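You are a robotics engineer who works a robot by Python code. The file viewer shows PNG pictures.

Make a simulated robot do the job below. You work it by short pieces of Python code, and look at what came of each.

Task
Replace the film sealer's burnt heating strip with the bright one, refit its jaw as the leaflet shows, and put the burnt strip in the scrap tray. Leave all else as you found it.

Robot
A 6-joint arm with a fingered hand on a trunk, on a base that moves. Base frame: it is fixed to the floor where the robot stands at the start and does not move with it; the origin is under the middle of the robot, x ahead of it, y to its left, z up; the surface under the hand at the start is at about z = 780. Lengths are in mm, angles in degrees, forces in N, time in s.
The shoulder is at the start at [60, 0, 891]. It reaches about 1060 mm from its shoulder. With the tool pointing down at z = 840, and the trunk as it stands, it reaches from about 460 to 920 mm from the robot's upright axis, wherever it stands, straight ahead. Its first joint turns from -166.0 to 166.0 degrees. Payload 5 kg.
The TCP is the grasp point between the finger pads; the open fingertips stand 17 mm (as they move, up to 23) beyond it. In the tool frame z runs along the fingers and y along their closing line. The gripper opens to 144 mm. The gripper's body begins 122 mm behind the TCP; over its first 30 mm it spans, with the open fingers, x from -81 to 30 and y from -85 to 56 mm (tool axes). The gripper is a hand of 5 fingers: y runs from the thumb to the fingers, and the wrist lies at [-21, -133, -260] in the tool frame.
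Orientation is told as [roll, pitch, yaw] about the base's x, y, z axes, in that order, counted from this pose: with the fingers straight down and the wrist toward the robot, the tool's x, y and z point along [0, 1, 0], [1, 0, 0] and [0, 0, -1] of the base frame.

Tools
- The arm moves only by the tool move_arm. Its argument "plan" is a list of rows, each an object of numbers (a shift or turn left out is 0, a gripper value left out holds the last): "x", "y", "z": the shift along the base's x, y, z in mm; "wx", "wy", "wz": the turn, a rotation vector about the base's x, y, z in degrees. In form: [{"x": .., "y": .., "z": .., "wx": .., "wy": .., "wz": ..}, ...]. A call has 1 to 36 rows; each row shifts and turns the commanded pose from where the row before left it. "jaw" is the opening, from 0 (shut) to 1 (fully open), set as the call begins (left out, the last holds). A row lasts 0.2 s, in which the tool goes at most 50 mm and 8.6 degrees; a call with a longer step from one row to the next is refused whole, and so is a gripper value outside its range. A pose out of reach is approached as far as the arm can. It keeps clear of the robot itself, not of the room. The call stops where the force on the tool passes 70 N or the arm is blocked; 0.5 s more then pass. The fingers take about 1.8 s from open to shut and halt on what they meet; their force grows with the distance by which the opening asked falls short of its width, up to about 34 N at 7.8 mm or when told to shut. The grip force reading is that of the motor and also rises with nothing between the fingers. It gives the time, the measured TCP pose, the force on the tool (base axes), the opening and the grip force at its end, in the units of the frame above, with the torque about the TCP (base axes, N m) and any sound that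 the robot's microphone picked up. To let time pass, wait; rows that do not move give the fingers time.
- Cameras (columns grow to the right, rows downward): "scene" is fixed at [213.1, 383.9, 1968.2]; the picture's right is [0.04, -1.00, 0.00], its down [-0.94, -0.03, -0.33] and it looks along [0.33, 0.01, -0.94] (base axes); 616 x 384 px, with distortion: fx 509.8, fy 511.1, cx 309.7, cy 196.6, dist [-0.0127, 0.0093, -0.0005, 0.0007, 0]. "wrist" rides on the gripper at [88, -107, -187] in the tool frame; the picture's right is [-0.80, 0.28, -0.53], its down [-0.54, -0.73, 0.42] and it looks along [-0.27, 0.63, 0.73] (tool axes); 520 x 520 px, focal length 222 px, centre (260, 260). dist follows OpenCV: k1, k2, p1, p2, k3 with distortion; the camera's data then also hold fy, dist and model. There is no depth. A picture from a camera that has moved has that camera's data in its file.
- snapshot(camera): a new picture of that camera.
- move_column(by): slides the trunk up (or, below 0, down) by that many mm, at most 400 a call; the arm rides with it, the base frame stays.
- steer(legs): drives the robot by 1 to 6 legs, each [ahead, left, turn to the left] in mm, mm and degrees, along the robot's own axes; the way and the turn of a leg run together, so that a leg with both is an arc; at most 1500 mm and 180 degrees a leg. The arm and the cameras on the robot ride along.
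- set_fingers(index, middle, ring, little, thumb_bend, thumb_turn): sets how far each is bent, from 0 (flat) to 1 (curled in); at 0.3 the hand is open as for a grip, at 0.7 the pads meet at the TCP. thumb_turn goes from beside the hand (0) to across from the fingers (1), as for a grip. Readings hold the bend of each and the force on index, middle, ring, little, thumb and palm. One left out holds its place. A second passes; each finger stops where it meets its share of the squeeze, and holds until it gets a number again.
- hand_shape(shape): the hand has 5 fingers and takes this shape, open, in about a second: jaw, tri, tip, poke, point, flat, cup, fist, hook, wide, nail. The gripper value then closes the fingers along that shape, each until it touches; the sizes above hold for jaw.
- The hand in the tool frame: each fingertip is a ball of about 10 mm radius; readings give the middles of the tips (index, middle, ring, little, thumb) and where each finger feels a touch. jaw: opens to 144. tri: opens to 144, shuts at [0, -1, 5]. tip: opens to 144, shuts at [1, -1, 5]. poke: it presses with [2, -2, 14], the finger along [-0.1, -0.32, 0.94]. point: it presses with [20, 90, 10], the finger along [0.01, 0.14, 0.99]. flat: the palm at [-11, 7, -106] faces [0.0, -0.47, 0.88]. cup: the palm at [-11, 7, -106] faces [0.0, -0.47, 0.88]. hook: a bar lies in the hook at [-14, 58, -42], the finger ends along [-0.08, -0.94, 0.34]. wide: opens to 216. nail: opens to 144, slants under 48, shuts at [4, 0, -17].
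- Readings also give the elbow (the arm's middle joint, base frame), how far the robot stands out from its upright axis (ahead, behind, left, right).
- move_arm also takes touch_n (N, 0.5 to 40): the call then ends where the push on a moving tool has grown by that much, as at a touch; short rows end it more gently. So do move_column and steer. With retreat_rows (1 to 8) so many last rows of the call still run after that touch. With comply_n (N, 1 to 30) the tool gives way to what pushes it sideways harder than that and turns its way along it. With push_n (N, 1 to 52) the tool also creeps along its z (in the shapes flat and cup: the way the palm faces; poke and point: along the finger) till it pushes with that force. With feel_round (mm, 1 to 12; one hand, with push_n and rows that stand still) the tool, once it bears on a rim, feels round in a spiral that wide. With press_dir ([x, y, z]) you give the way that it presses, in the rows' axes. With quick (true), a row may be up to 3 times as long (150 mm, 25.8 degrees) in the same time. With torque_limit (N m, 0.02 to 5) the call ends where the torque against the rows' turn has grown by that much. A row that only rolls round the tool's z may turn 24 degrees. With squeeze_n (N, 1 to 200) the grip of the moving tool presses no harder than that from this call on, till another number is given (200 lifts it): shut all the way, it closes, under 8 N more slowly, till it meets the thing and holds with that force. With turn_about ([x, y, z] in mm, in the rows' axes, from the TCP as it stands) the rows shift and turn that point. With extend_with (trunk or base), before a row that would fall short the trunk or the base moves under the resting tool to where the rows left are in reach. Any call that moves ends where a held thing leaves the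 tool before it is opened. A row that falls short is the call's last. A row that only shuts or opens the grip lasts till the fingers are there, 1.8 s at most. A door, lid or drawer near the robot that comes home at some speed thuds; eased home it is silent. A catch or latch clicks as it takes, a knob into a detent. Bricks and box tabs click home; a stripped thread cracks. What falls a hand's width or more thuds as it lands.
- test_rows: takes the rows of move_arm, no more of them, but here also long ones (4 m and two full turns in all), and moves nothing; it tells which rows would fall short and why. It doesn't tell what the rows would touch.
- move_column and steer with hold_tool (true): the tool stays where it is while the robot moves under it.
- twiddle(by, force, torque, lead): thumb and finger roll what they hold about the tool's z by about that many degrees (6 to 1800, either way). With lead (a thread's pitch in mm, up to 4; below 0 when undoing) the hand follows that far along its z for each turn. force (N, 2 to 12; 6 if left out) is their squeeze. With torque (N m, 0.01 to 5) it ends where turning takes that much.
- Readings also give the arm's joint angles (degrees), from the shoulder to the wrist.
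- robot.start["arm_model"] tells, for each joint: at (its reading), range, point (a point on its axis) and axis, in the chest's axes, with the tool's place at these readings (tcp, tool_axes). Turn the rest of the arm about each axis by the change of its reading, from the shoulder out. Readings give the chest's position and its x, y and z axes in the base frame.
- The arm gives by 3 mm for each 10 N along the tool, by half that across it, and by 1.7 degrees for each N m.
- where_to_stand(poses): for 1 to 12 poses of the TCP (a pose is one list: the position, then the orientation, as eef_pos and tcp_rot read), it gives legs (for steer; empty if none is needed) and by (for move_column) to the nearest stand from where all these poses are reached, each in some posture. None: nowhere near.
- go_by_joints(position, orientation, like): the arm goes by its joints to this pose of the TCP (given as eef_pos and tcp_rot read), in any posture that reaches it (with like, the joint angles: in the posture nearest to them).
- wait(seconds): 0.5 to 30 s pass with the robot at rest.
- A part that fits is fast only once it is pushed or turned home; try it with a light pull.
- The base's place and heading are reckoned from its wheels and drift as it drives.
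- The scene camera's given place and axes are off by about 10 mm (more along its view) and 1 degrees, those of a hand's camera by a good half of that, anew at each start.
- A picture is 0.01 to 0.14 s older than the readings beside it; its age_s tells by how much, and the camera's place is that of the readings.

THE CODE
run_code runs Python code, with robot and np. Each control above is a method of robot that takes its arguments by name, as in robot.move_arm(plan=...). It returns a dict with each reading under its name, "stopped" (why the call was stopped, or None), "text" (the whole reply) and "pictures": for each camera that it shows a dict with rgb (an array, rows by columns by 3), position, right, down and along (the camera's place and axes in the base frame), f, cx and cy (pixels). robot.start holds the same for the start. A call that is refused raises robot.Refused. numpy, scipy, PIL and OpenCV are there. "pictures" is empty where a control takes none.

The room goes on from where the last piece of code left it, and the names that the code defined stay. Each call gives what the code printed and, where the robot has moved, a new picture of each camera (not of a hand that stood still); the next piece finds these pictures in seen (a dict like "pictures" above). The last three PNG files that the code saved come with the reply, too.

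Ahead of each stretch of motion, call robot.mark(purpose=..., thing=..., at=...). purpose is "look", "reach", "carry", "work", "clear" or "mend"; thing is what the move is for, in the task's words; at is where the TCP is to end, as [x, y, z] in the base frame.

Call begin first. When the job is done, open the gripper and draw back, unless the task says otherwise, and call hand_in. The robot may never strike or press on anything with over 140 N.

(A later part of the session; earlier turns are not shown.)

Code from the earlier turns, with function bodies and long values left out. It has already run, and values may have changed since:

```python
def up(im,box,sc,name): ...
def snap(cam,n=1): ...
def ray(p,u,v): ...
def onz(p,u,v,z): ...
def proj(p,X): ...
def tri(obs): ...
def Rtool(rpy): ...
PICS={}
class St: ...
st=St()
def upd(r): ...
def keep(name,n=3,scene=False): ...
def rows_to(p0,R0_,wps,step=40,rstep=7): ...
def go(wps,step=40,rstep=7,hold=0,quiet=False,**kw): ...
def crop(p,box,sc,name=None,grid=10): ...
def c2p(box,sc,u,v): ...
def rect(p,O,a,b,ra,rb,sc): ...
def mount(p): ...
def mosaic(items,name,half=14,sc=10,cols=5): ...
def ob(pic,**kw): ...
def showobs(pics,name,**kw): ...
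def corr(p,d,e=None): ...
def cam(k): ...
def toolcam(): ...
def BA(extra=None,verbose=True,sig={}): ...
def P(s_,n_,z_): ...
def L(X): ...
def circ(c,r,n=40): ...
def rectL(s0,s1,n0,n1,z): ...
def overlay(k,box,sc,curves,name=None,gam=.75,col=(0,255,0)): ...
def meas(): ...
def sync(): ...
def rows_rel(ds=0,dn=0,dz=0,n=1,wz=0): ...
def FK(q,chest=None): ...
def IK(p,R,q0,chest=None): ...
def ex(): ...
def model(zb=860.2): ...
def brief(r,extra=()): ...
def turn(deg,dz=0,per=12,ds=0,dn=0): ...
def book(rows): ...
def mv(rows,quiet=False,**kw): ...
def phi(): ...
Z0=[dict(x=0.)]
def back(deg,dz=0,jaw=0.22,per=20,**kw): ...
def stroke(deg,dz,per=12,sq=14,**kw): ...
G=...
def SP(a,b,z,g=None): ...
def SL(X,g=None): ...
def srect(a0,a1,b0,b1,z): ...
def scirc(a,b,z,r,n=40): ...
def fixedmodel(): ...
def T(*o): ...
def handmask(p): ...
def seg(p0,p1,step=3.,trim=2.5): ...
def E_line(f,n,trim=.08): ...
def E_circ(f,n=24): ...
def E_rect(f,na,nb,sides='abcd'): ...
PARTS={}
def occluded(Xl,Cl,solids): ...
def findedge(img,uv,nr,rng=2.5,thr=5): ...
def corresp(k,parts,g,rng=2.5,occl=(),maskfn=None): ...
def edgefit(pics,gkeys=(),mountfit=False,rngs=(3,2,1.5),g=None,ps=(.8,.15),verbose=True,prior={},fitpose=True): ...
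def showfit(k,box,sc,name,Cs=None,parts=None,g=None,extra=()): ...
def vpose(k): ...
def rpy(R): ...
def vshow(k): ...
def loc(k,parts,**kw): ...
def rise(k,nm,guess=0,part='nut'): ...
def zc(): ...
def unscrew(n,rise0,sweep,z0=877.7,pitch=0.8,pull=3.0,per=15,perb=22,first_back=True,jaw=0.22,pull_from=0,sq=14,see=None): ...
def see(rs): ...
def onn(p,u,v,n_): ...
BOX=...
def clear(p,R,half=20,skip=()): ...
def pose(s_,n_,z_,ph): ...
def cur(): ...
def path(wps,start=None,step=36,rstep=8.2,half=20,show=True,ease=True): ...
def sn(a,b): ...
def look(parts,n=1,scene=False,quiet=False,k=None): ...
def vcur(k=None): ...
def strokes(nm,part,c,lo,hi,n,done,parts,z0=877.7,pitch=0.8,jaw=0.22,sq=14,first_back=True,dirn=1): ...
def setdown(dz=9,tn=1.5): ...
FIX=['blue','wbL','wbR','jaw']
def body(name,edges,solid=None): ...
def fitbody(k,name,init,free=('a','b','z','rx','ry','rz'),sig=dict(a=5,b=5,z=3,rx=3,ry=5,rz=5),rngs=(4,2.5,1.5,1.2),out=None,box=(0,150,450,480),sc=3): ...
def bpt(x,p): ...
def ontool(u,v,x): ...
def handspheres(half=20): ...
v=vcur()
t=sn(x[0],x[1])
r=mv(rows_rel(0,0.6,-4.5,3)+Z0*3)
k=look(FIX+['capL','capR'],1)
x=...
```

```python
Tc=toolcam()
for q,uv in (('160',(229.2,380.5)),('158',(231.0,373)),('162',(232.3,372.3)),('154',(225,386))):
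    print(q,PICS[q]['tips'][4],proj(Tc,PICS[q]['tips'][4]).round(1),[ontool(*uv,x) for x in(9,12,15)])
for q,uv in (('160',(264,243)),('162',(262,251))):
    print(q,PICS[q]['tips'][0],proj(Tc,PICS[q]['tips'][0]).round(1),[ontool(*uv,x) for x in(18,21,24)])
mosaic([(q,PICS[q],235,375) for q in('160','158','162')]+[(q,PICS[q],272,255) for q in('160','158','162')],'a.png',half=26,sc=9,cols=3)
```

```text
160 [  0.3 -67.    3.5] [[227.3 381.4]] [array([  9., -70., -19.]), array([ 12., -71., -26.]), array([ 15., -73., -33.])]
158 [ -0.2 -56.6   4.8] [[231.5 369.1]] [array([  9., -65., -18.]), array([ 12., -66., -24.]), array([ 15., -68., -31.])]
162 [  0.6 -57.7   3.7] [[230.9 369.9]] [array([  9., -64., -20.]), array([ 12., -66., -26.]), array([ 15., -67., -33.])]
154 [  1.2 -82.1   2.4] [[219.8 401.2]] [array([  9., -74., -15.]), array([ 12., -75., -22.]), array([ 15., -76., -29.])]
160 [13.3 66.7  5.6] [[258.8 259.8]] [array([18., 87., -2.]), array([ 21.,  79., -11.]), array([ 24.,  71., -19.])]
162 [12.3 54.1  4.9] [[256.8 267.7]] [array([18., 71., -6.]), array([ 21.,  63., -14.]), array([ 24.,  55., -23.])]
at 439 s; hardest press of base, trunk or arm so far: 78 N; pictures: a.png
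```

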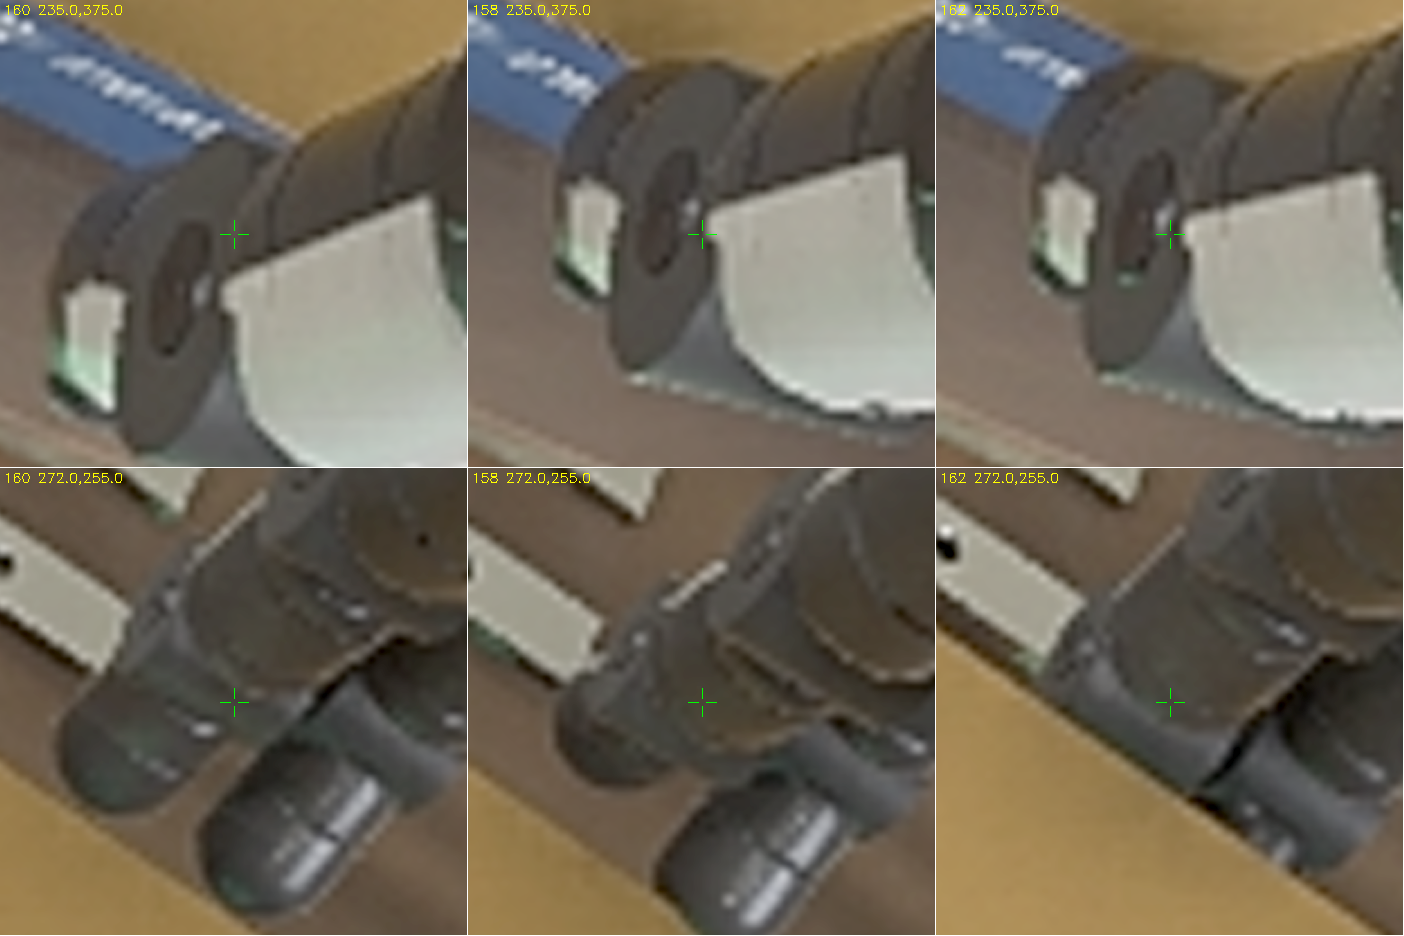

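```python
def TL(*o):
    X,e=tri([(cam(q),*uv) for q,uv in o]); print(L(X).round(1),e); return X
print('shelf left corner',L(onz(cam('S1'),219.5,183,1180)).round())
# tray: rim as a rectangle in the sealer frame, fitted in several pictures
G.update(tA0=-513.,tA1=-205.,tB0=76.,tB1=172.,tZ=810.)
PARTS['tray']=(E_rect(lambda g:(g['tA0'],g['tA1'],g['tB0'],g['tB1'],g['tZ']),40,14),lambda g:[])
for q in('b4','b2'):
    print(q,PICS[q]['tcp'])
o=[overlay(q,b,sc,[srect(G['tA0'],G['tA1'],G['tB0'],G['tB1'],G['tZ']),srect(G['tA0'],G['tA1'],G['tB0'],G['tB1'],780)],n) for q,b,sc,n in(('139',(230,130,330,280),8,'a.png'),('4',(0,10,220,230),5,'b.png'))]
crop(PICS['1'],(200,0,520,200),4,'c.png')
for s_ in(-385,-420,-470):
  for z_ in (800,836):
    q,c=IK(*pose(s_,703,z_,90),[-35,30,0,70,15,90,-110]);_,_,pts,ax=FK(q)
    print(s_,z_,q.round(),round(c,2),[L(p).round() for p in pts[3:]])
```

```text
shelf left corner [-371.  643. 1180.]
b4 [627.1 385.5 774.7]
b2 [669.  400.9 776.5]
-385 800 [ -40.   53.    0.   43.   11.   85. -101.] 0.0 [array([ -97.,  343., 1069.]), array([-148.,  468., 1093.]), array([-252.,  725., 1060.]), array([-294.,  725., 1004.])]
-385 836 [ -40.   54.    0.   38.    8.   90. -100.] 0.0 [array([ -97.,  344., 1068.]), array([-147.,  466., 1103.]), array([-252.,  725., 1096.]), array([-294.,  725., 1040.])]
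-420 800 [-42.  58.   0.  35.  10.  87. -97.] 0.0 [array([-115.,  350., 1042.]), array([-171.,  472., 1075.]), array([-287.,  725., 1060.]), array([-329.,  725., 1004.])]
-420 836 [-42.  60.   0.  26.   6.  94. -96.] 0.0 [array([-117.,  355., 1032.]), array([-171.,  472., 1079.]), array([-287.,  725., 1096.]), array([-329.,  725., 1040.])]
-470 800 [-46.  71.   0.  12.   4.  95. -92.] 10.51 [array([-145.,  364.,  968.]), array([-204.,  475., 1024.]), array([-334.,  719., 1059.]), array([-376.,  720., 1003.])]
-470 836 [-46.  68.   0.  12.   3.  97. -91.] 58.58 [array([-143.,  361.,  984.]), array([-200.,  469., 1045.]), array([-330.,  712., 1093.]), array([-372.,  713., 1037.])]
at 439 s; hardest press of base, trunk or arm so far: 78 N; pictures: a.png, b.png, c.png
```

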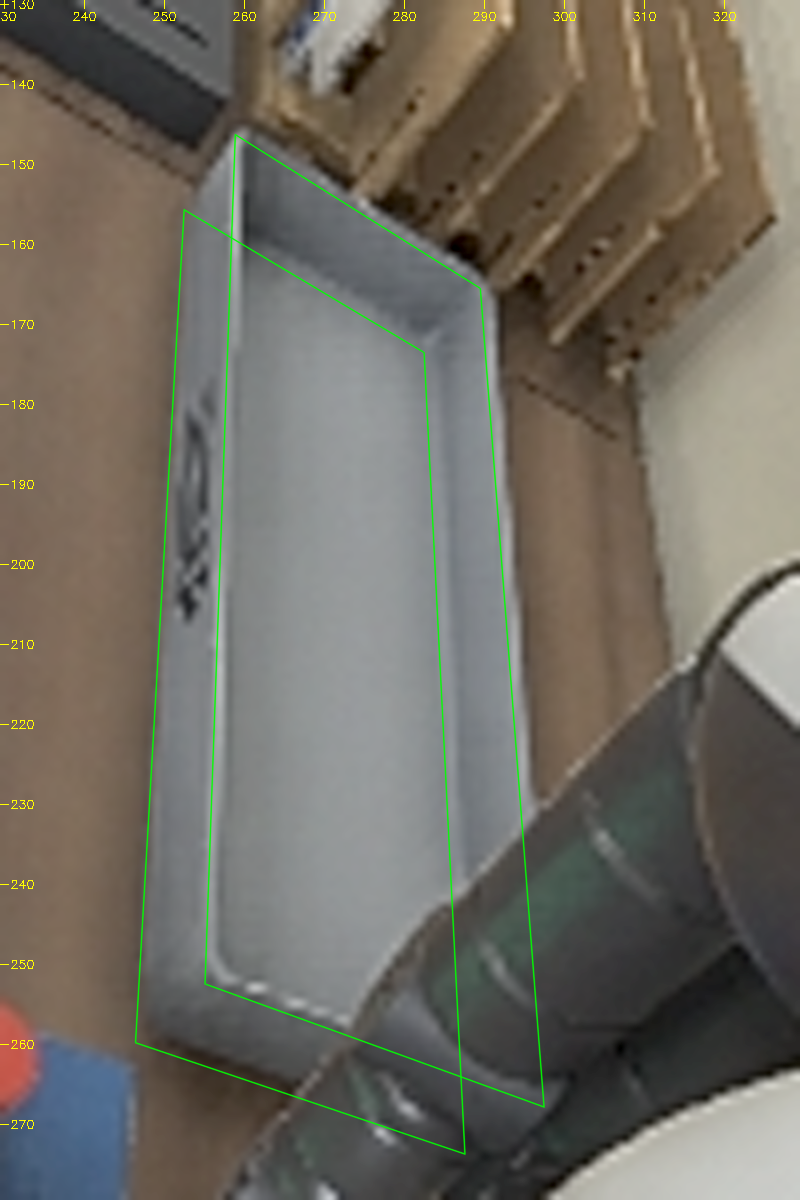

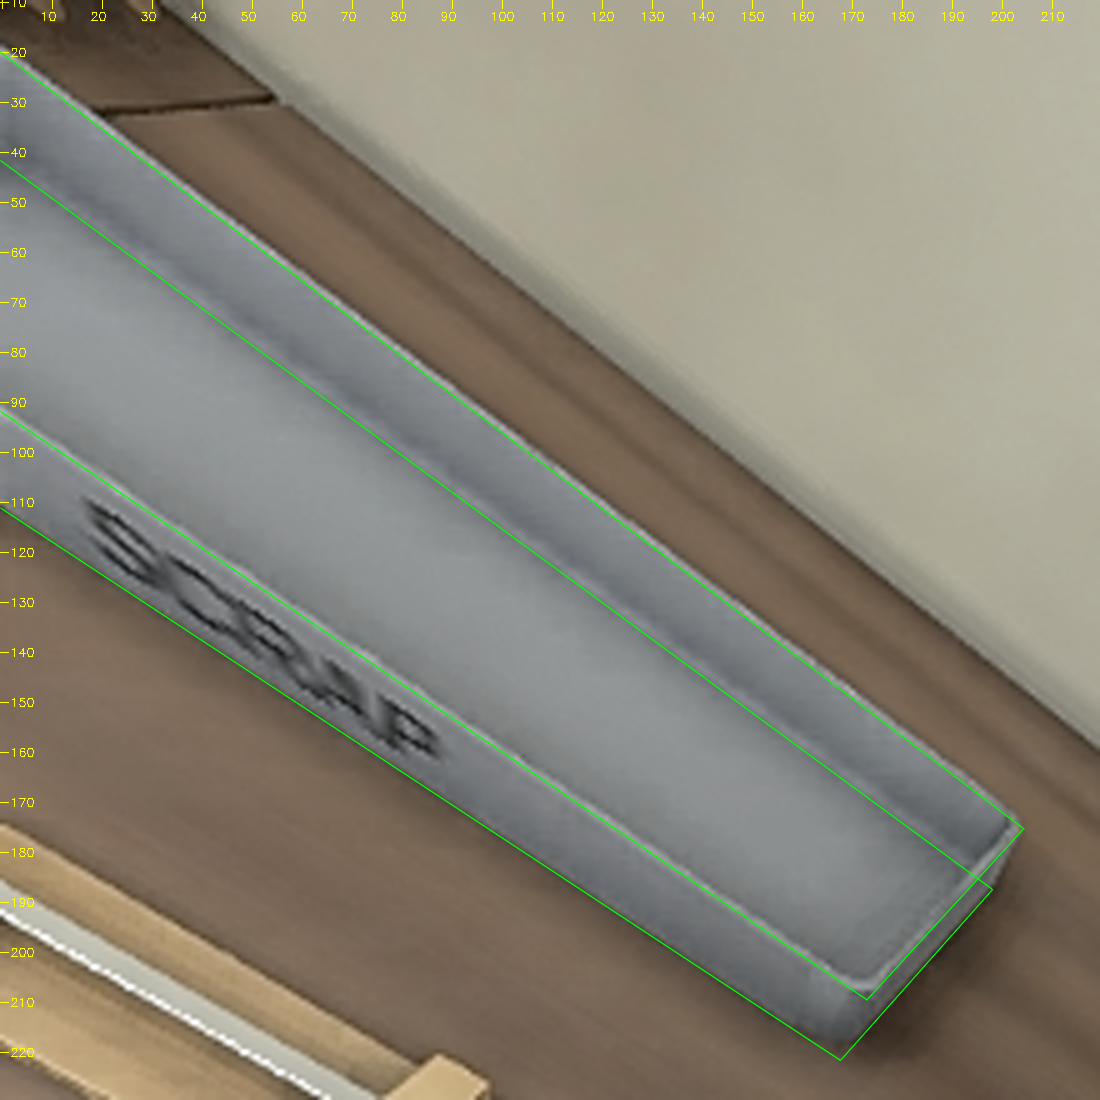

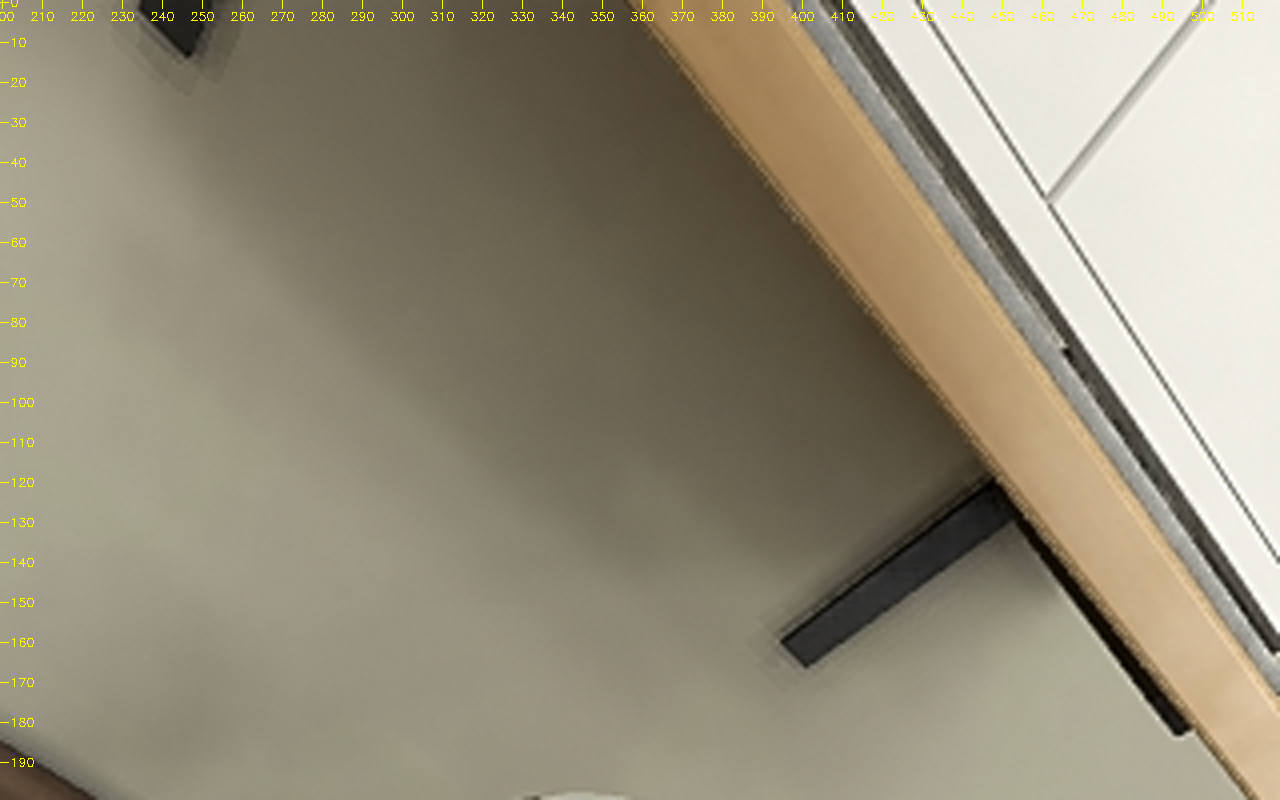

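```python
BOX['shelf']=(-375,88,644,845,1163,1600);BOX['brack']=(-375,88,700,845,1157,1170)
print(L(onn(cam('1'),200+640/4,22/4,646)),L(onn(cam('1'),200+1000/4,480/4,646)))
r=mv(Z0+rows_rel(0,0.3,-5,2)+Z0,jaw=0.75); print(r['fingertips'],r['finger forces'])
k=look(FIX+['capL','capR'],1)
x=fitbody(k,'C',[0,0,855.5,0,0,0],out='a.png',box=(110,190,380,450),sc=5,rngs=(4,3,2,1.5,1.2))
```

```text
[-220.56767445  646.         1167.69416065] [-108.57584144  646.         1168.38957898]
t 440.7 L [-84.4 569.8 849.3] rot [-0.3, 0.1, 17.4] F [ 0.3 -0.5  0.9] M [-0.03 -0.    0.04] open 107.5 ff 0.0 0.1 tips [11.8, 63.9, 5.9] [0.5, -65.8, 4.0]
[[11.8, 63.9, 5.9], [-11.8, 63.7, 6.0], [-34.9, -9.5, -78.0], [-52.2, -12.0, -87.9], [0.5, -65.8, 4.0]] [0.0, 0.1, 0.0, 0.0, 0.1, 0.0]
163 vision [-1.6000e-01 -2.5000e-01  8.4937e+02] [-0.17  0.09 -0.21] read [ 2.000e-01 -1.500e+00  8.493e+02] [-0.3  0.1 -0.3]
{'Ca': (np.float64(-0.04), np.float64(0.13)), 'Cb': (np.float64(-1.15), np.float64(0.26)), 'Cz': (np.float64(856.27), np.float64(0.42)), 'Crx': (np.float64(-0.55), np.float64(0.51)), 'Cry': (np.float64(0.34), np.float64(0.39)), 'Crz': (np.float64(0.32), np.float64(0.14))}
163 n 90 mad 0.13 [-0.55  0.7  -0.01  0.15  0.08  0.03]
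at 441 s; hardest press of base, trunk or arm so far: 78 N; pictures: scene, wrist, a.png
```

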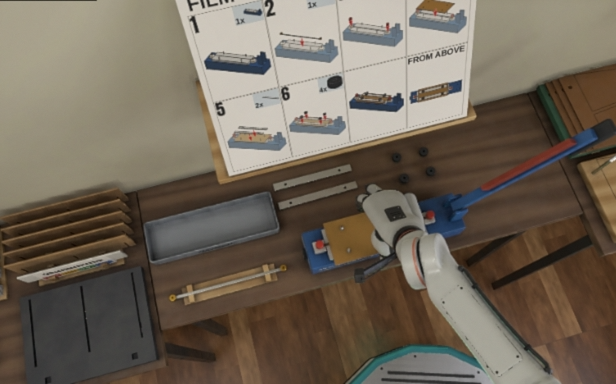

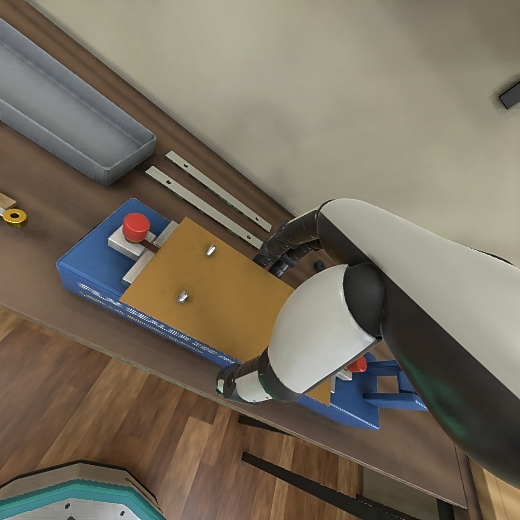

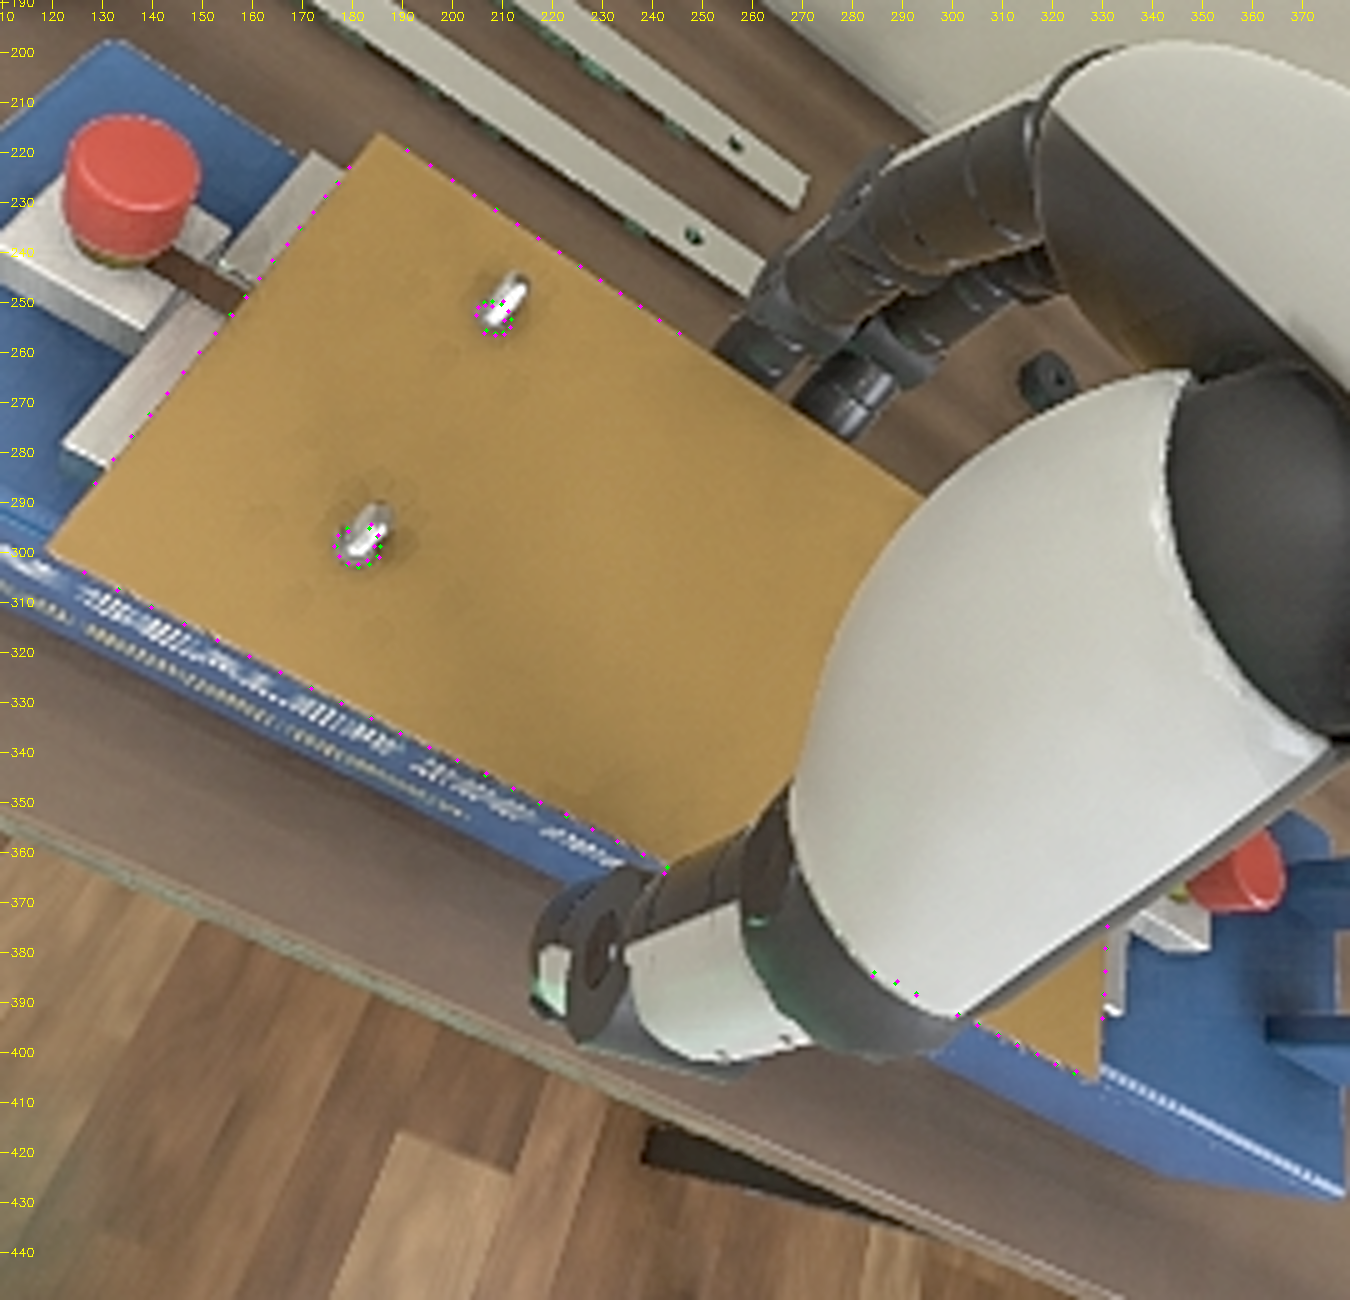

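```python
r=mv(rows_rel(0,-2.4,0,1)+Z0*6,jaw=0.59,squeeze_n=9); print(r['fingertips'],r['finger forces'])
k=look(FIX+['capL','capR'],1)
for rx in (0,5): x=fitbody(k,'C',[0,0,856+rx*.6,rx,0,0],out='a.png' if rx==0 else 'b.png',box=(110,190,380,450),sc=4,rngs=(4,3,2,1.5,1.2),sig=dict(a=5,b=5,z=6,rx=8,ry=5,rz=5))
```

```text
t 442.6 L [-83.5 568.7 847.1] rot [-0.3, 0.0, 17.4] F [-0.1  0.8  0.1] M [ 0.   -0.02 -0.08] open 86.0 ff 5.2 6.4 tips [12.9, 55.8, 5.9] [-0.5, -53.1, 3.0]
   + touch [[12.3, 52.2, -7.9], [-12.1, 47.1, 8.4], None, None, [-0.2, -46.7, -7.2]]
[[12.9, 55.8, 5.9], [-12.6, 54.8, 4.6], [-35.4, -9.0, -90.7], [-51.4, -9.4, -98.1], [-0.5, -53.1, 3.0]] [5.2, 3.4, 0.1, 0.1, 6.4, 0.1]
164 vision [ 1.1000e-01 -1.9400e+00  8.4816e+02] [-0.04 -0.   -0.25] read [  1.   -2.6 847.1] [-0.3  0.  -0.3]
{'Ca': (np.float64(0.53), np.float64(0.13)), 'Cb': (np.float64(0.63), np.float64(0.29)), 'Cz': (np.float64(858.99), np.float64(0.45)), 'Crx': (np.float64(-0.25), np.float64(0.48)), 'Cry': (np.float64(1.87), np.float64(0.38)), 'Crz': (np.float64(0.31), np.float64(0.14))}
164 n 86 mad 0.15 [-0.65 -0.81  0.74  0.08  0.09  0.03]
{'Ca': (np.float64(0.59), np.float64(0.13)), 'Cb': (np.float64(-0.45), np.float64(0.29)), 'Cz': (np.float64(861.75), np.float64(0.44)), 'Crx': (np.float64(-1.04), np.float64(0.49)), 'Cry': (np.float64(0.78), np.float64(0.37)), 'Crz': (np.float64(-0.02), np.float64(0.14))}
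164 n 85 mad 0.15 [-0.65 -0.81  0.74  0.08  0.09  0.03]
at 443 s; hardest press of base, trunk or arm so far: 78 N; pictures: scene, wrist, a.png, b.png
```

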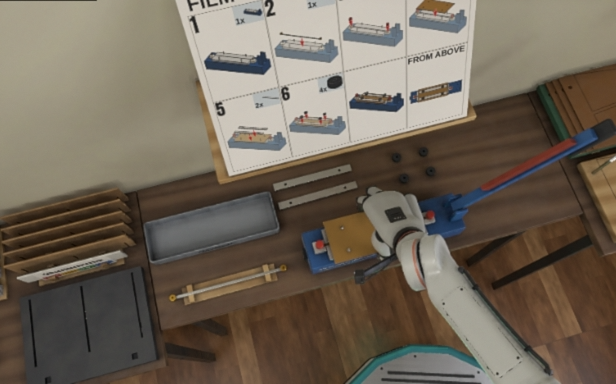

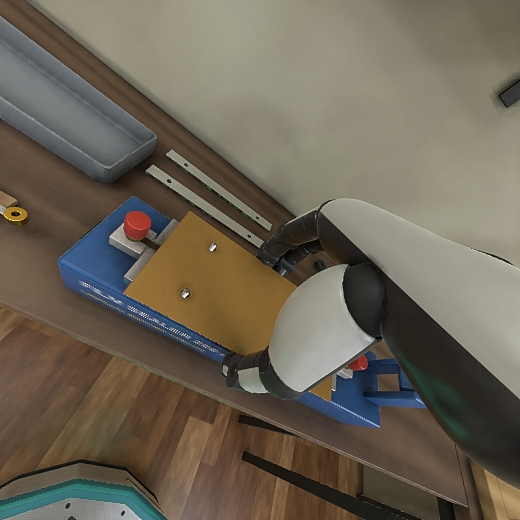

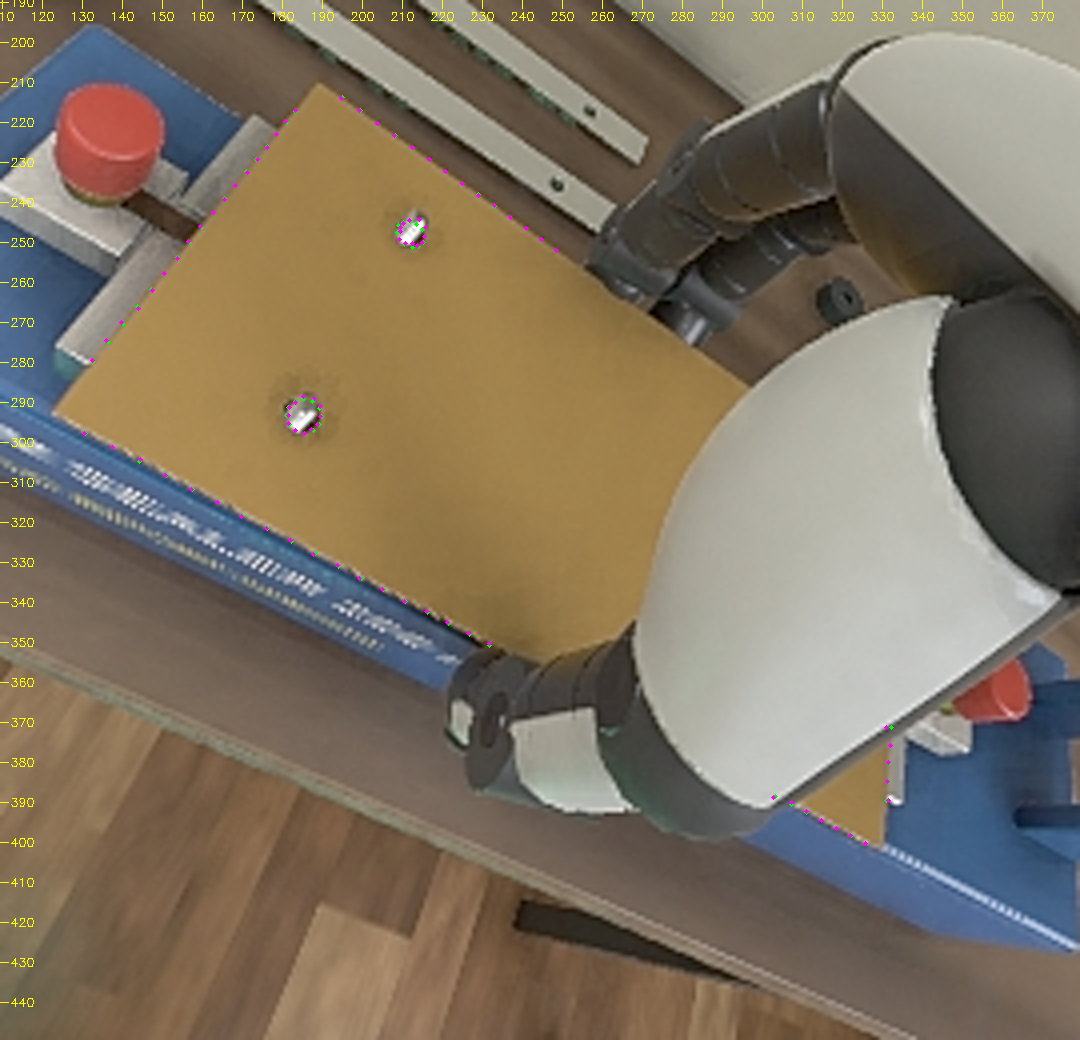

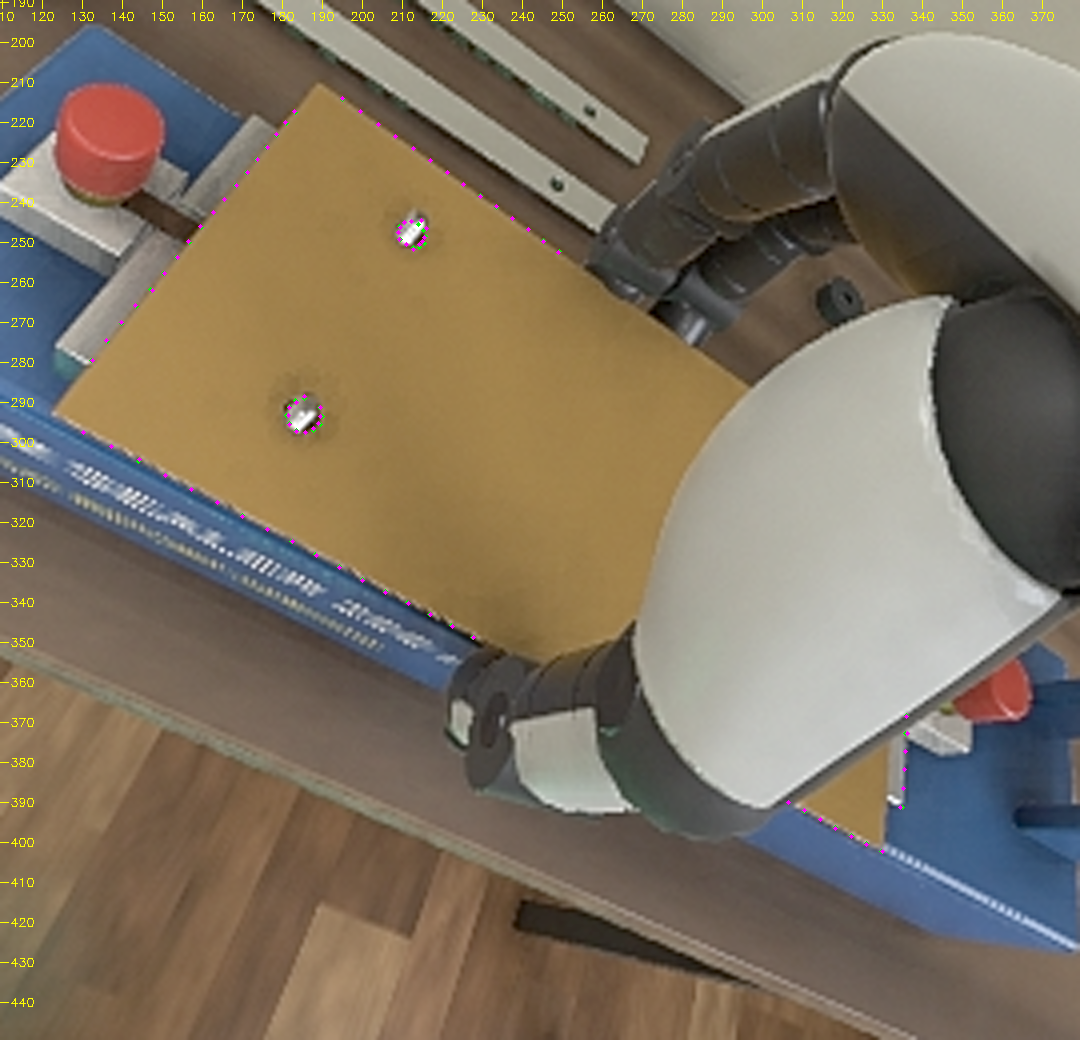

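```python
robot.mark(purpose='carry',thing='cover sheet',at=P(-385,703,801).round().tolist())
r=mv(rows_rel(0,0,12,4)+rows_rel(0,0,20,3)+Z0*2); print(r['fingertips'],r['finger forces'])
k=look(FIX+['capL','capR'],2)
h=vcur()[2]
for dz in (10,16): x=fitbody(k,'C',[0,0,h+dz,0,0,0],out='a.png' if dz==10 else 'b.png',box=(110,190,380,450),sc=4,rngs=(4,3,2,1.5,1.2),sig=dict(a=5,b=5,z=6,rx=8,ry=5,rz=5))
```

```text
t 444.9 L [-83.8 568.5 881.4] rot [-0.2, 0.0, 17.5] F [ 0.   0.1 -0.4] M [-0.02 -0.02 -0.01] open 85.4 ff 2.0 2.1 tips [12.9, 55.9, 6.3] [-0.1, -55.0, 4.0]
   + touch [[12.8, 52.5, -12.9], None, None, None, [0.0, -46.4, -6.3]]
[[12.9, 55.9, 6.3], [-12.1, 51.9, 4.9], [-35.5, -8.8, -82.8], [-52.7, -11.3, -92.0], [-0.1, -55.0, 4.0]] [2.0, 0.1, 0.0, 0.1, 2.1, 0.0]
165 vision [ 2.5000e-01 -2.7400e+00  8.8114e+02] [-0.12  0.18 -0.22] read [ 7.000e-01 -2.800e+00  8.814e+02] [-0.2  0.  -0.2]
{'Ca': (np.float64(0.65), np.float64(0.11)), 'Cb': (np.float64(-0.65), np.float64(0.3)), 'Cz': (np.float64(896.25), np.float64(0.55)), 'Crx': (np.float64(1.78), np.float64(0.5)), 'Cry': (np.float64(5.19), np.float64(0.34)), 'Crz': (np.float64(0.69), np.float64(0.13))}
165 n 83 mad 0.2 [-1.64 -0.21 -0.09  0.06  0.12  0.07]
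{'Ca': (np.float64(0.4), np.float64(0.16)), 'Cb': (np.float64(-2.94), np.float64(0.31)), 'Cz': (np.float64(901.98), np.float64(0.49)), 'Crx': (np.float64(-0.27), np.float64(0.52)), 'Cry': (np.float64(2.89), np.float64(0.38)), 'Crz': (np.float64(-0.01), np.float64(0.15))}
165 n 85 mad 0.31 [-1.64 -0.21 -0.09  0.06  0.12  0.07]
at 445 s; hardest press of base, trunk or arm so far: 78 N; pictures: scene, wrist, a.png, b.png
```

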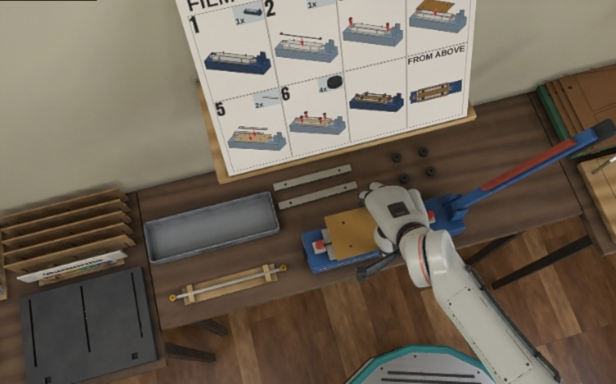

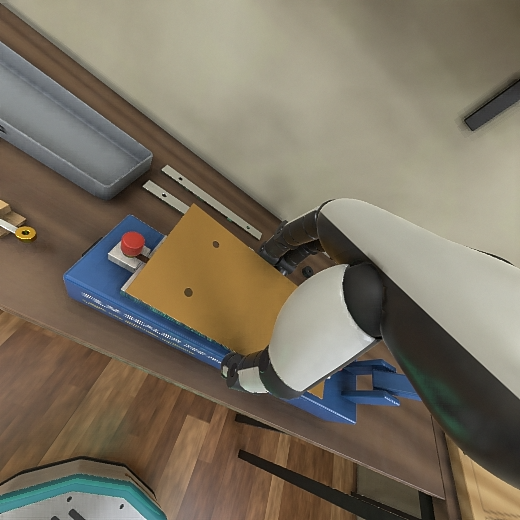

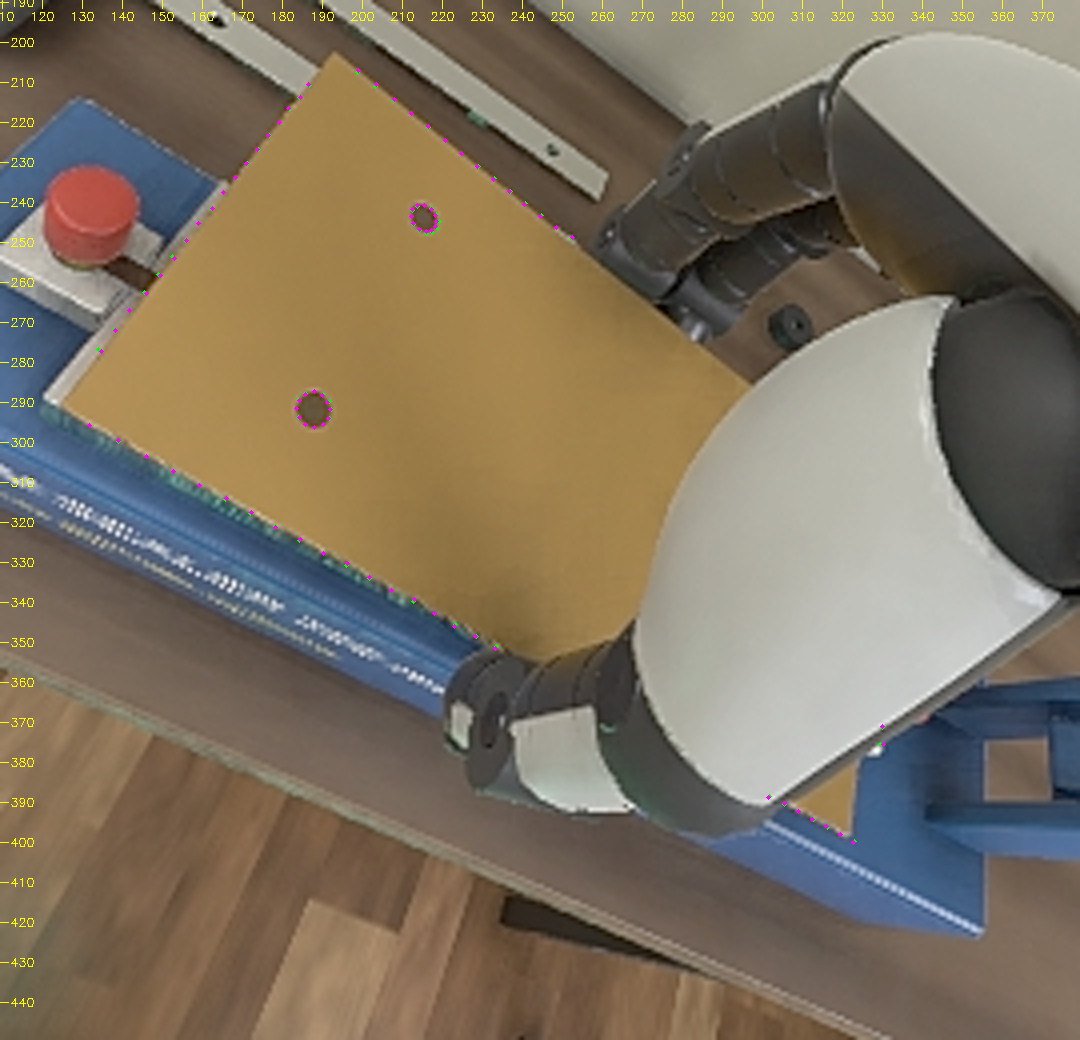

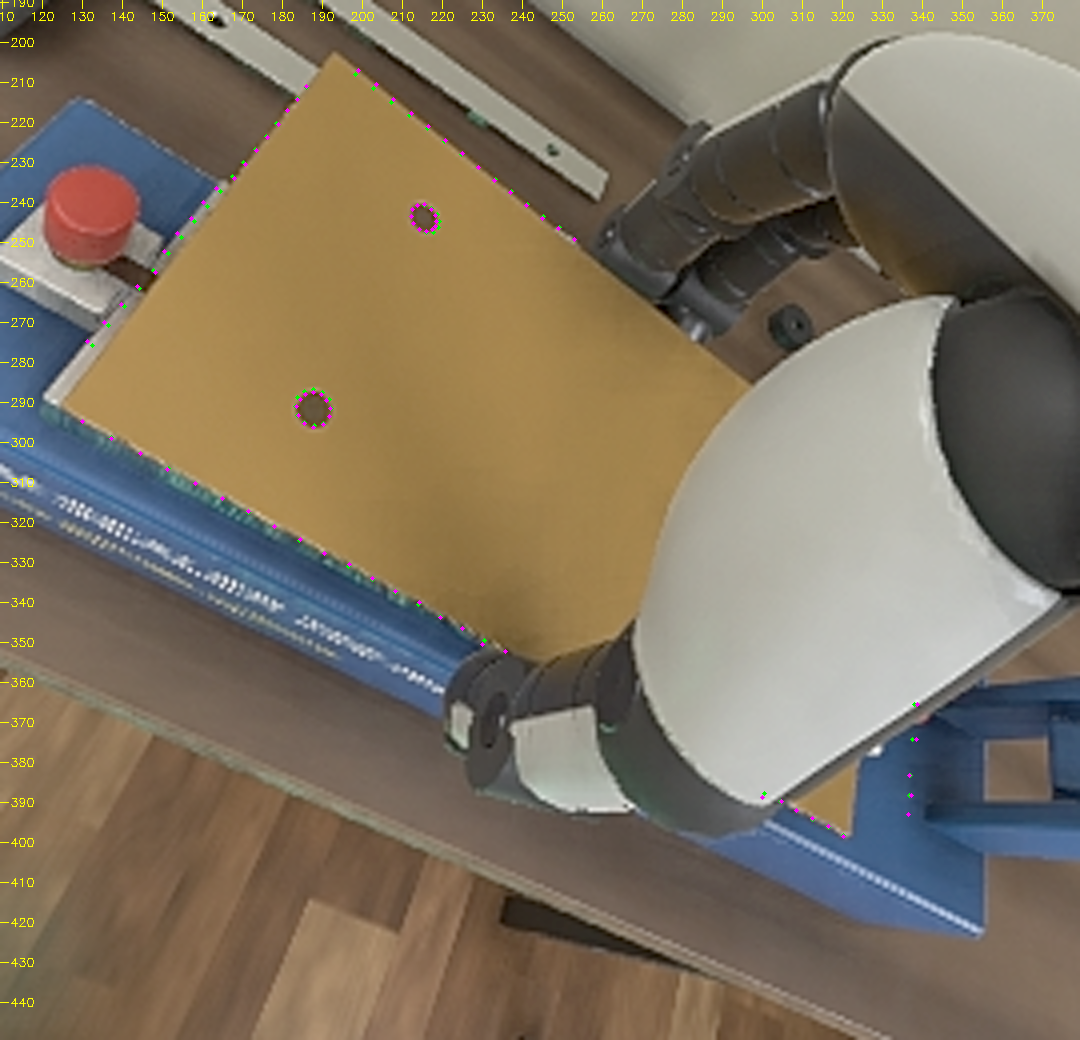

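```python
x=fitbody(k,'C',[0.5,0,h+11,3,8,0.5],rngs=(3,2,1.5,1.2),sig=dict(a=5,b=5,z=6,rx=8,ry=5,rz=5))
r=mv(Z0*5,jaw=0.53,squeeze_n=9); print(r['fingertips'],r['finger forces'])
k=look(FIX+['capL','capR'],2)
def bestfit(k,name,inits,out=None,box=(110,190,380,450),sc=4,free=('a','b','z','rx','ry','rz'),sig=dict(a=5,b=5,z=6,rx=8,ry=6,rz=5)):
    best=None
    for init in inits:
        g=dict(G)
        for q,v in zip(('a','b','z','rx','ry','rz'),init): g[name+q]=v
        C=edgefit({k:[name]},gkeys=[name+q for q in free],g=g,fitpose=False,rngs=(4,2.5,1.5,1.2),prior={name+q:(g[name+q],sig[q]) for q in free},verbose=False)
        p=cam(k);d=np.concatenate([((proj(p,SP(*fn(g)[0].T,g)[ok])-e)*nr).sum(1) for fn,ok,e,nr,q in C[k]]);sco=np.exp(-(d/.3)**2).sum()
        x=np.array([g[name+q] for q in('a','b','z','rx','ry','rz')]);print('   ',x.round(2),'score',round(sco,1),len(d))
        if best is None or sco>best[0]: best=(sco,x,C,g)
    if out: showfit(k,box,sc,out,best[2],g=best[3])
    return best[1]
x=bestfit(k,'C',[[0.5,0,h+12,2,ry,0] for ry in(0,4,8)],'a.png')
```

```text
{'Ca': (np.float64(0.32), np.float64(0.1)), 'Cb': (np.float64(0.58), np.float64(0.26)), 'Cz': (np.float64(893.04), np.float64(0.41)), 'Crx': (np.float64(2.41), np.float64(0.43)), 'Cry': (np.float64(6.96), np.float64(0.3)), 'Crz': (np.float64(1.29), np.float64(0.13))}
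165 n 84 mad 0.13 [-1.64 -0.21 -0.09  0.06  0.12  0.07]
t 446.0 L [-83.8 568.5 881.4] rot [-0.2, 0.0, 17.5] F [-0.  -0.1 -0.2] M [-0.01 -0.02 -0.02] open 79.6 ff 8.6 8.9 tips [12.8, 54.4, 5.1] [-0.4, -50.5, 4.2]
   + touch [[13.6, 53.8, -15.8], [-12.2, 54.9, -13.9], None, None, [0.2, -46.1, -9.5]]
[[12.8, 54.4, 5.1], [-12.1, 46.4, 4.8], [-35.6, -6.8, -92.6], [-51.9, -8.2, -99.2], [-0.4, -50.5, 4.2]] [8.6, 0.6, 0.0, 0.0, 8.9, 0.1]
166 vision [ 2.9000e-01 -2.7800e+00  8.8114e+02] [-0.13  0.17 -0.22] read [ 7.000e-01 -2.800e+00  8.814e+02] [-0.2  0.  -0.2]
    [3.1000e-01 1.7100e+00 8.9612e+02 3.6400e+00 1.4000e-01 1.6000e+00] score 57.5 85
    [2.800e-01 2.640e+00 8.933e+02 4.200e+00 1.580e+00 1.970e+00] score 50.1 81
    [-1.4000e+00 -3.5200e+00  8.9294e+02 -1.5000e+00  8.9400e+00  8.1000e-01] score 31.0 75
at 446 s; hardest press of base, trunk or arm so far: 78 N; pictures: scene, wrist, a.png
```

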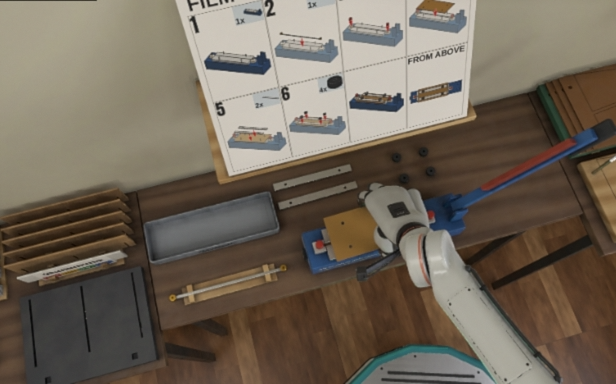

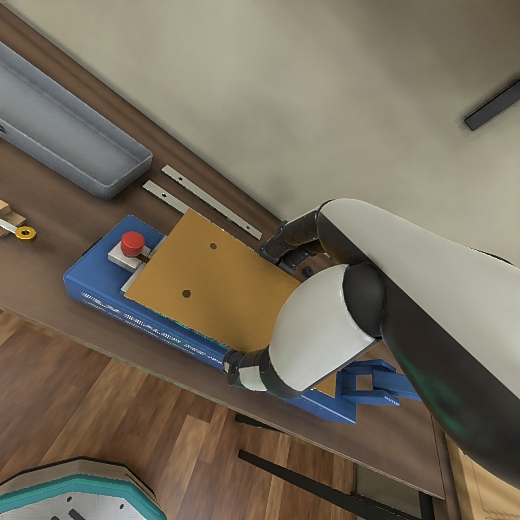

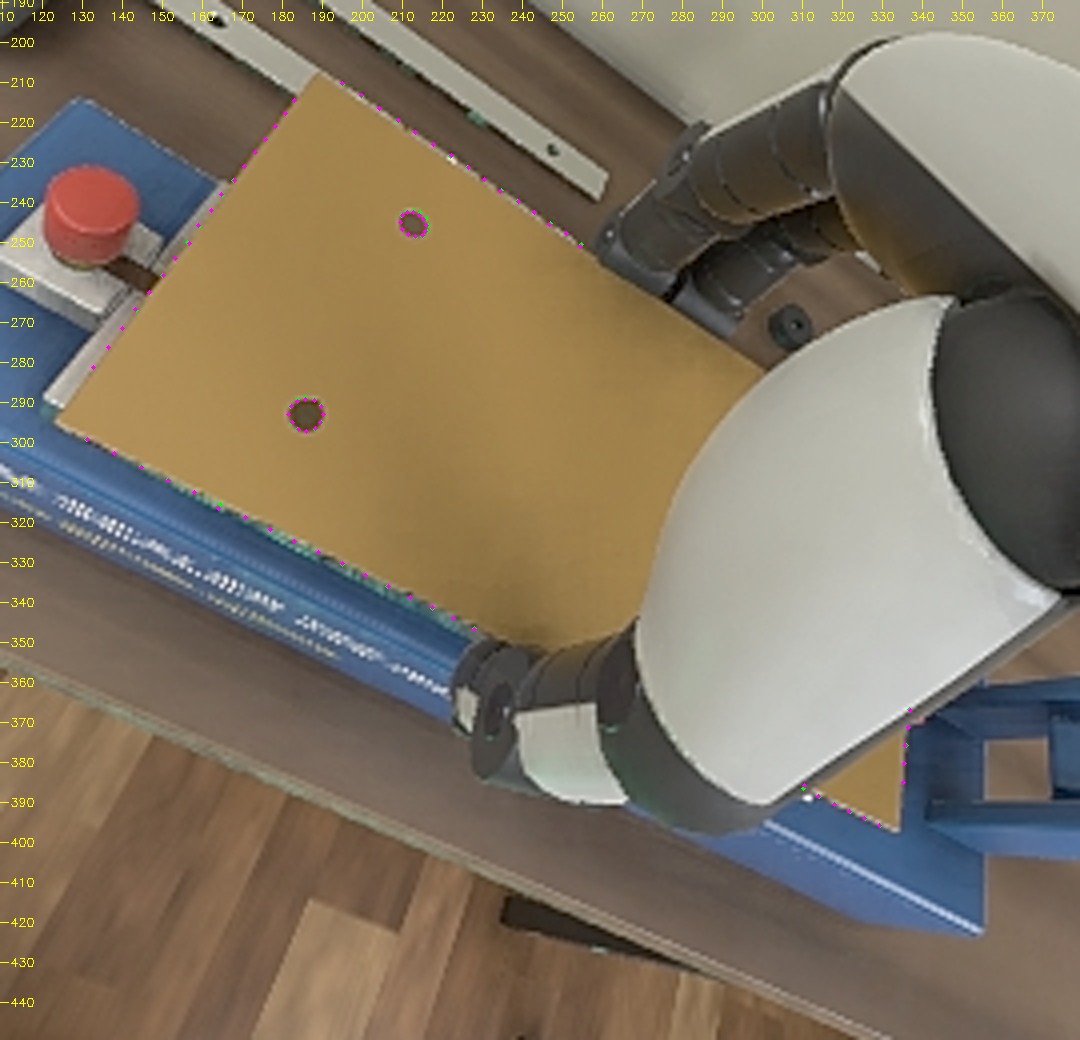

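```python
BOX.update(capL=(-224,-205,561,581,840,877),capR=(36,55,562,581,840,877),studs=(-158,-11,540,602,855,868),holder=(-573,-295,532,576,780,806),inlet=(-258,-245,555,587,790,825),table=(-2000,2000,490,845,700,780))
BOX['jaw']=(-230,60,535,608,840,855.5)
for q in('trayN','trayF','trayR'): BOX[q]=BOX[q][:5]+(810.5,)
HELD=[None]
_hs=handspheres
def handspheres(half=20):
    S_=_hs(half)
    if st.r['shape'] in('tri','fingers'):
        S_=np.array([(12,half,5,12),(-12,half,5,12),(12,half+10,-15,11),(-12,half+10,-15,11),(12,half+15,-45,12),(-12,half+15,-45,12),(0,-half,4,12.5),(3,-half-9,-26,14),(5,-half-8,-65,22)]+[tuple(q) for q in S_[6:]],float)
    if HELD[0] is not None: S_=np.vstack([S_,HELD[0]])
    return S_
HELD[0]=np.array([(x_,4.5+y_,-15-y_*.06,1) for x_ in np.linspace(-108,108,13) for y_ in np.linspace(-50,50,7)])
st.r['shape']='tri'
W_=[(-130,570,886,2),(-250,585,884,25),(-345,630,852,55),(-381,685,835,82),(-385,703,831,90),(-385,703,815,90)]
rows=path(W_,step=30,rstep=7,half=53)
print(robot.test_rows(plan=rows+rows_rel(0,0,-14))['text'])
q=np.array(st.r['joint angles'])
for w_ in W_:
    q,c=IK(*pose(*w_),q);_,_,pts,_=FK(q);print(q.round(),[L(p).round() for p in pts[4:6]])
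```

```text
17 rows; clearance {'shelf': 14, 'brack': 15, 'wall': 28, 'base': 21, 'jaw': 12, 'trayN': 13, 'trayF': 13, 'trayR': 25, 'capL': 11, 'capR': 22, 'studs': 9, 'holder': 27, 'inlet': 30, 'table': 18}
every row is in reach
fingertips at the last pose, as now bent (base frame): [[526.0, 626.0, 795.0], [551.0, 627.0, 795.0], [591.0, 583.0, 892.0], [606.0, 587.0, 899.0], [570.0, 531.0, 796.0]]
[-35.  -6.   0. 116. -27.  41.  15.] [array([ -23.,  187., 1239.]), array([-104.,  438., 1146.])]
[-42.   3.   0. 106. -10.  39. -11.] [array([ -63.,  234., 1235.]), array([-174.,  473., 1144.])]
[-43.  21.   0.  87.  14.  48. -58.] [array([-110.,  332., 1200.]), array([-223.,  571., 1112.])]
[-40.  44.   0.  55.  13.  76. -92.] [array([-139.,  434., 1138.]), array([-246.,  688., 1095.])]
[ -40.   54.    0.   39.    9.   90. -100.] [array([-147.,  467., 1102.]), array([-252.,  725., 1091.])]
[ -40.   53.    0.   41.   10.   87. -100.] [array([-147.,  467., 1098.]), array([-252.,  725., 1075.])]
at 446 s; hardest press of base, trunk or arm so far: 78 N; pictures: scene, wrist
```

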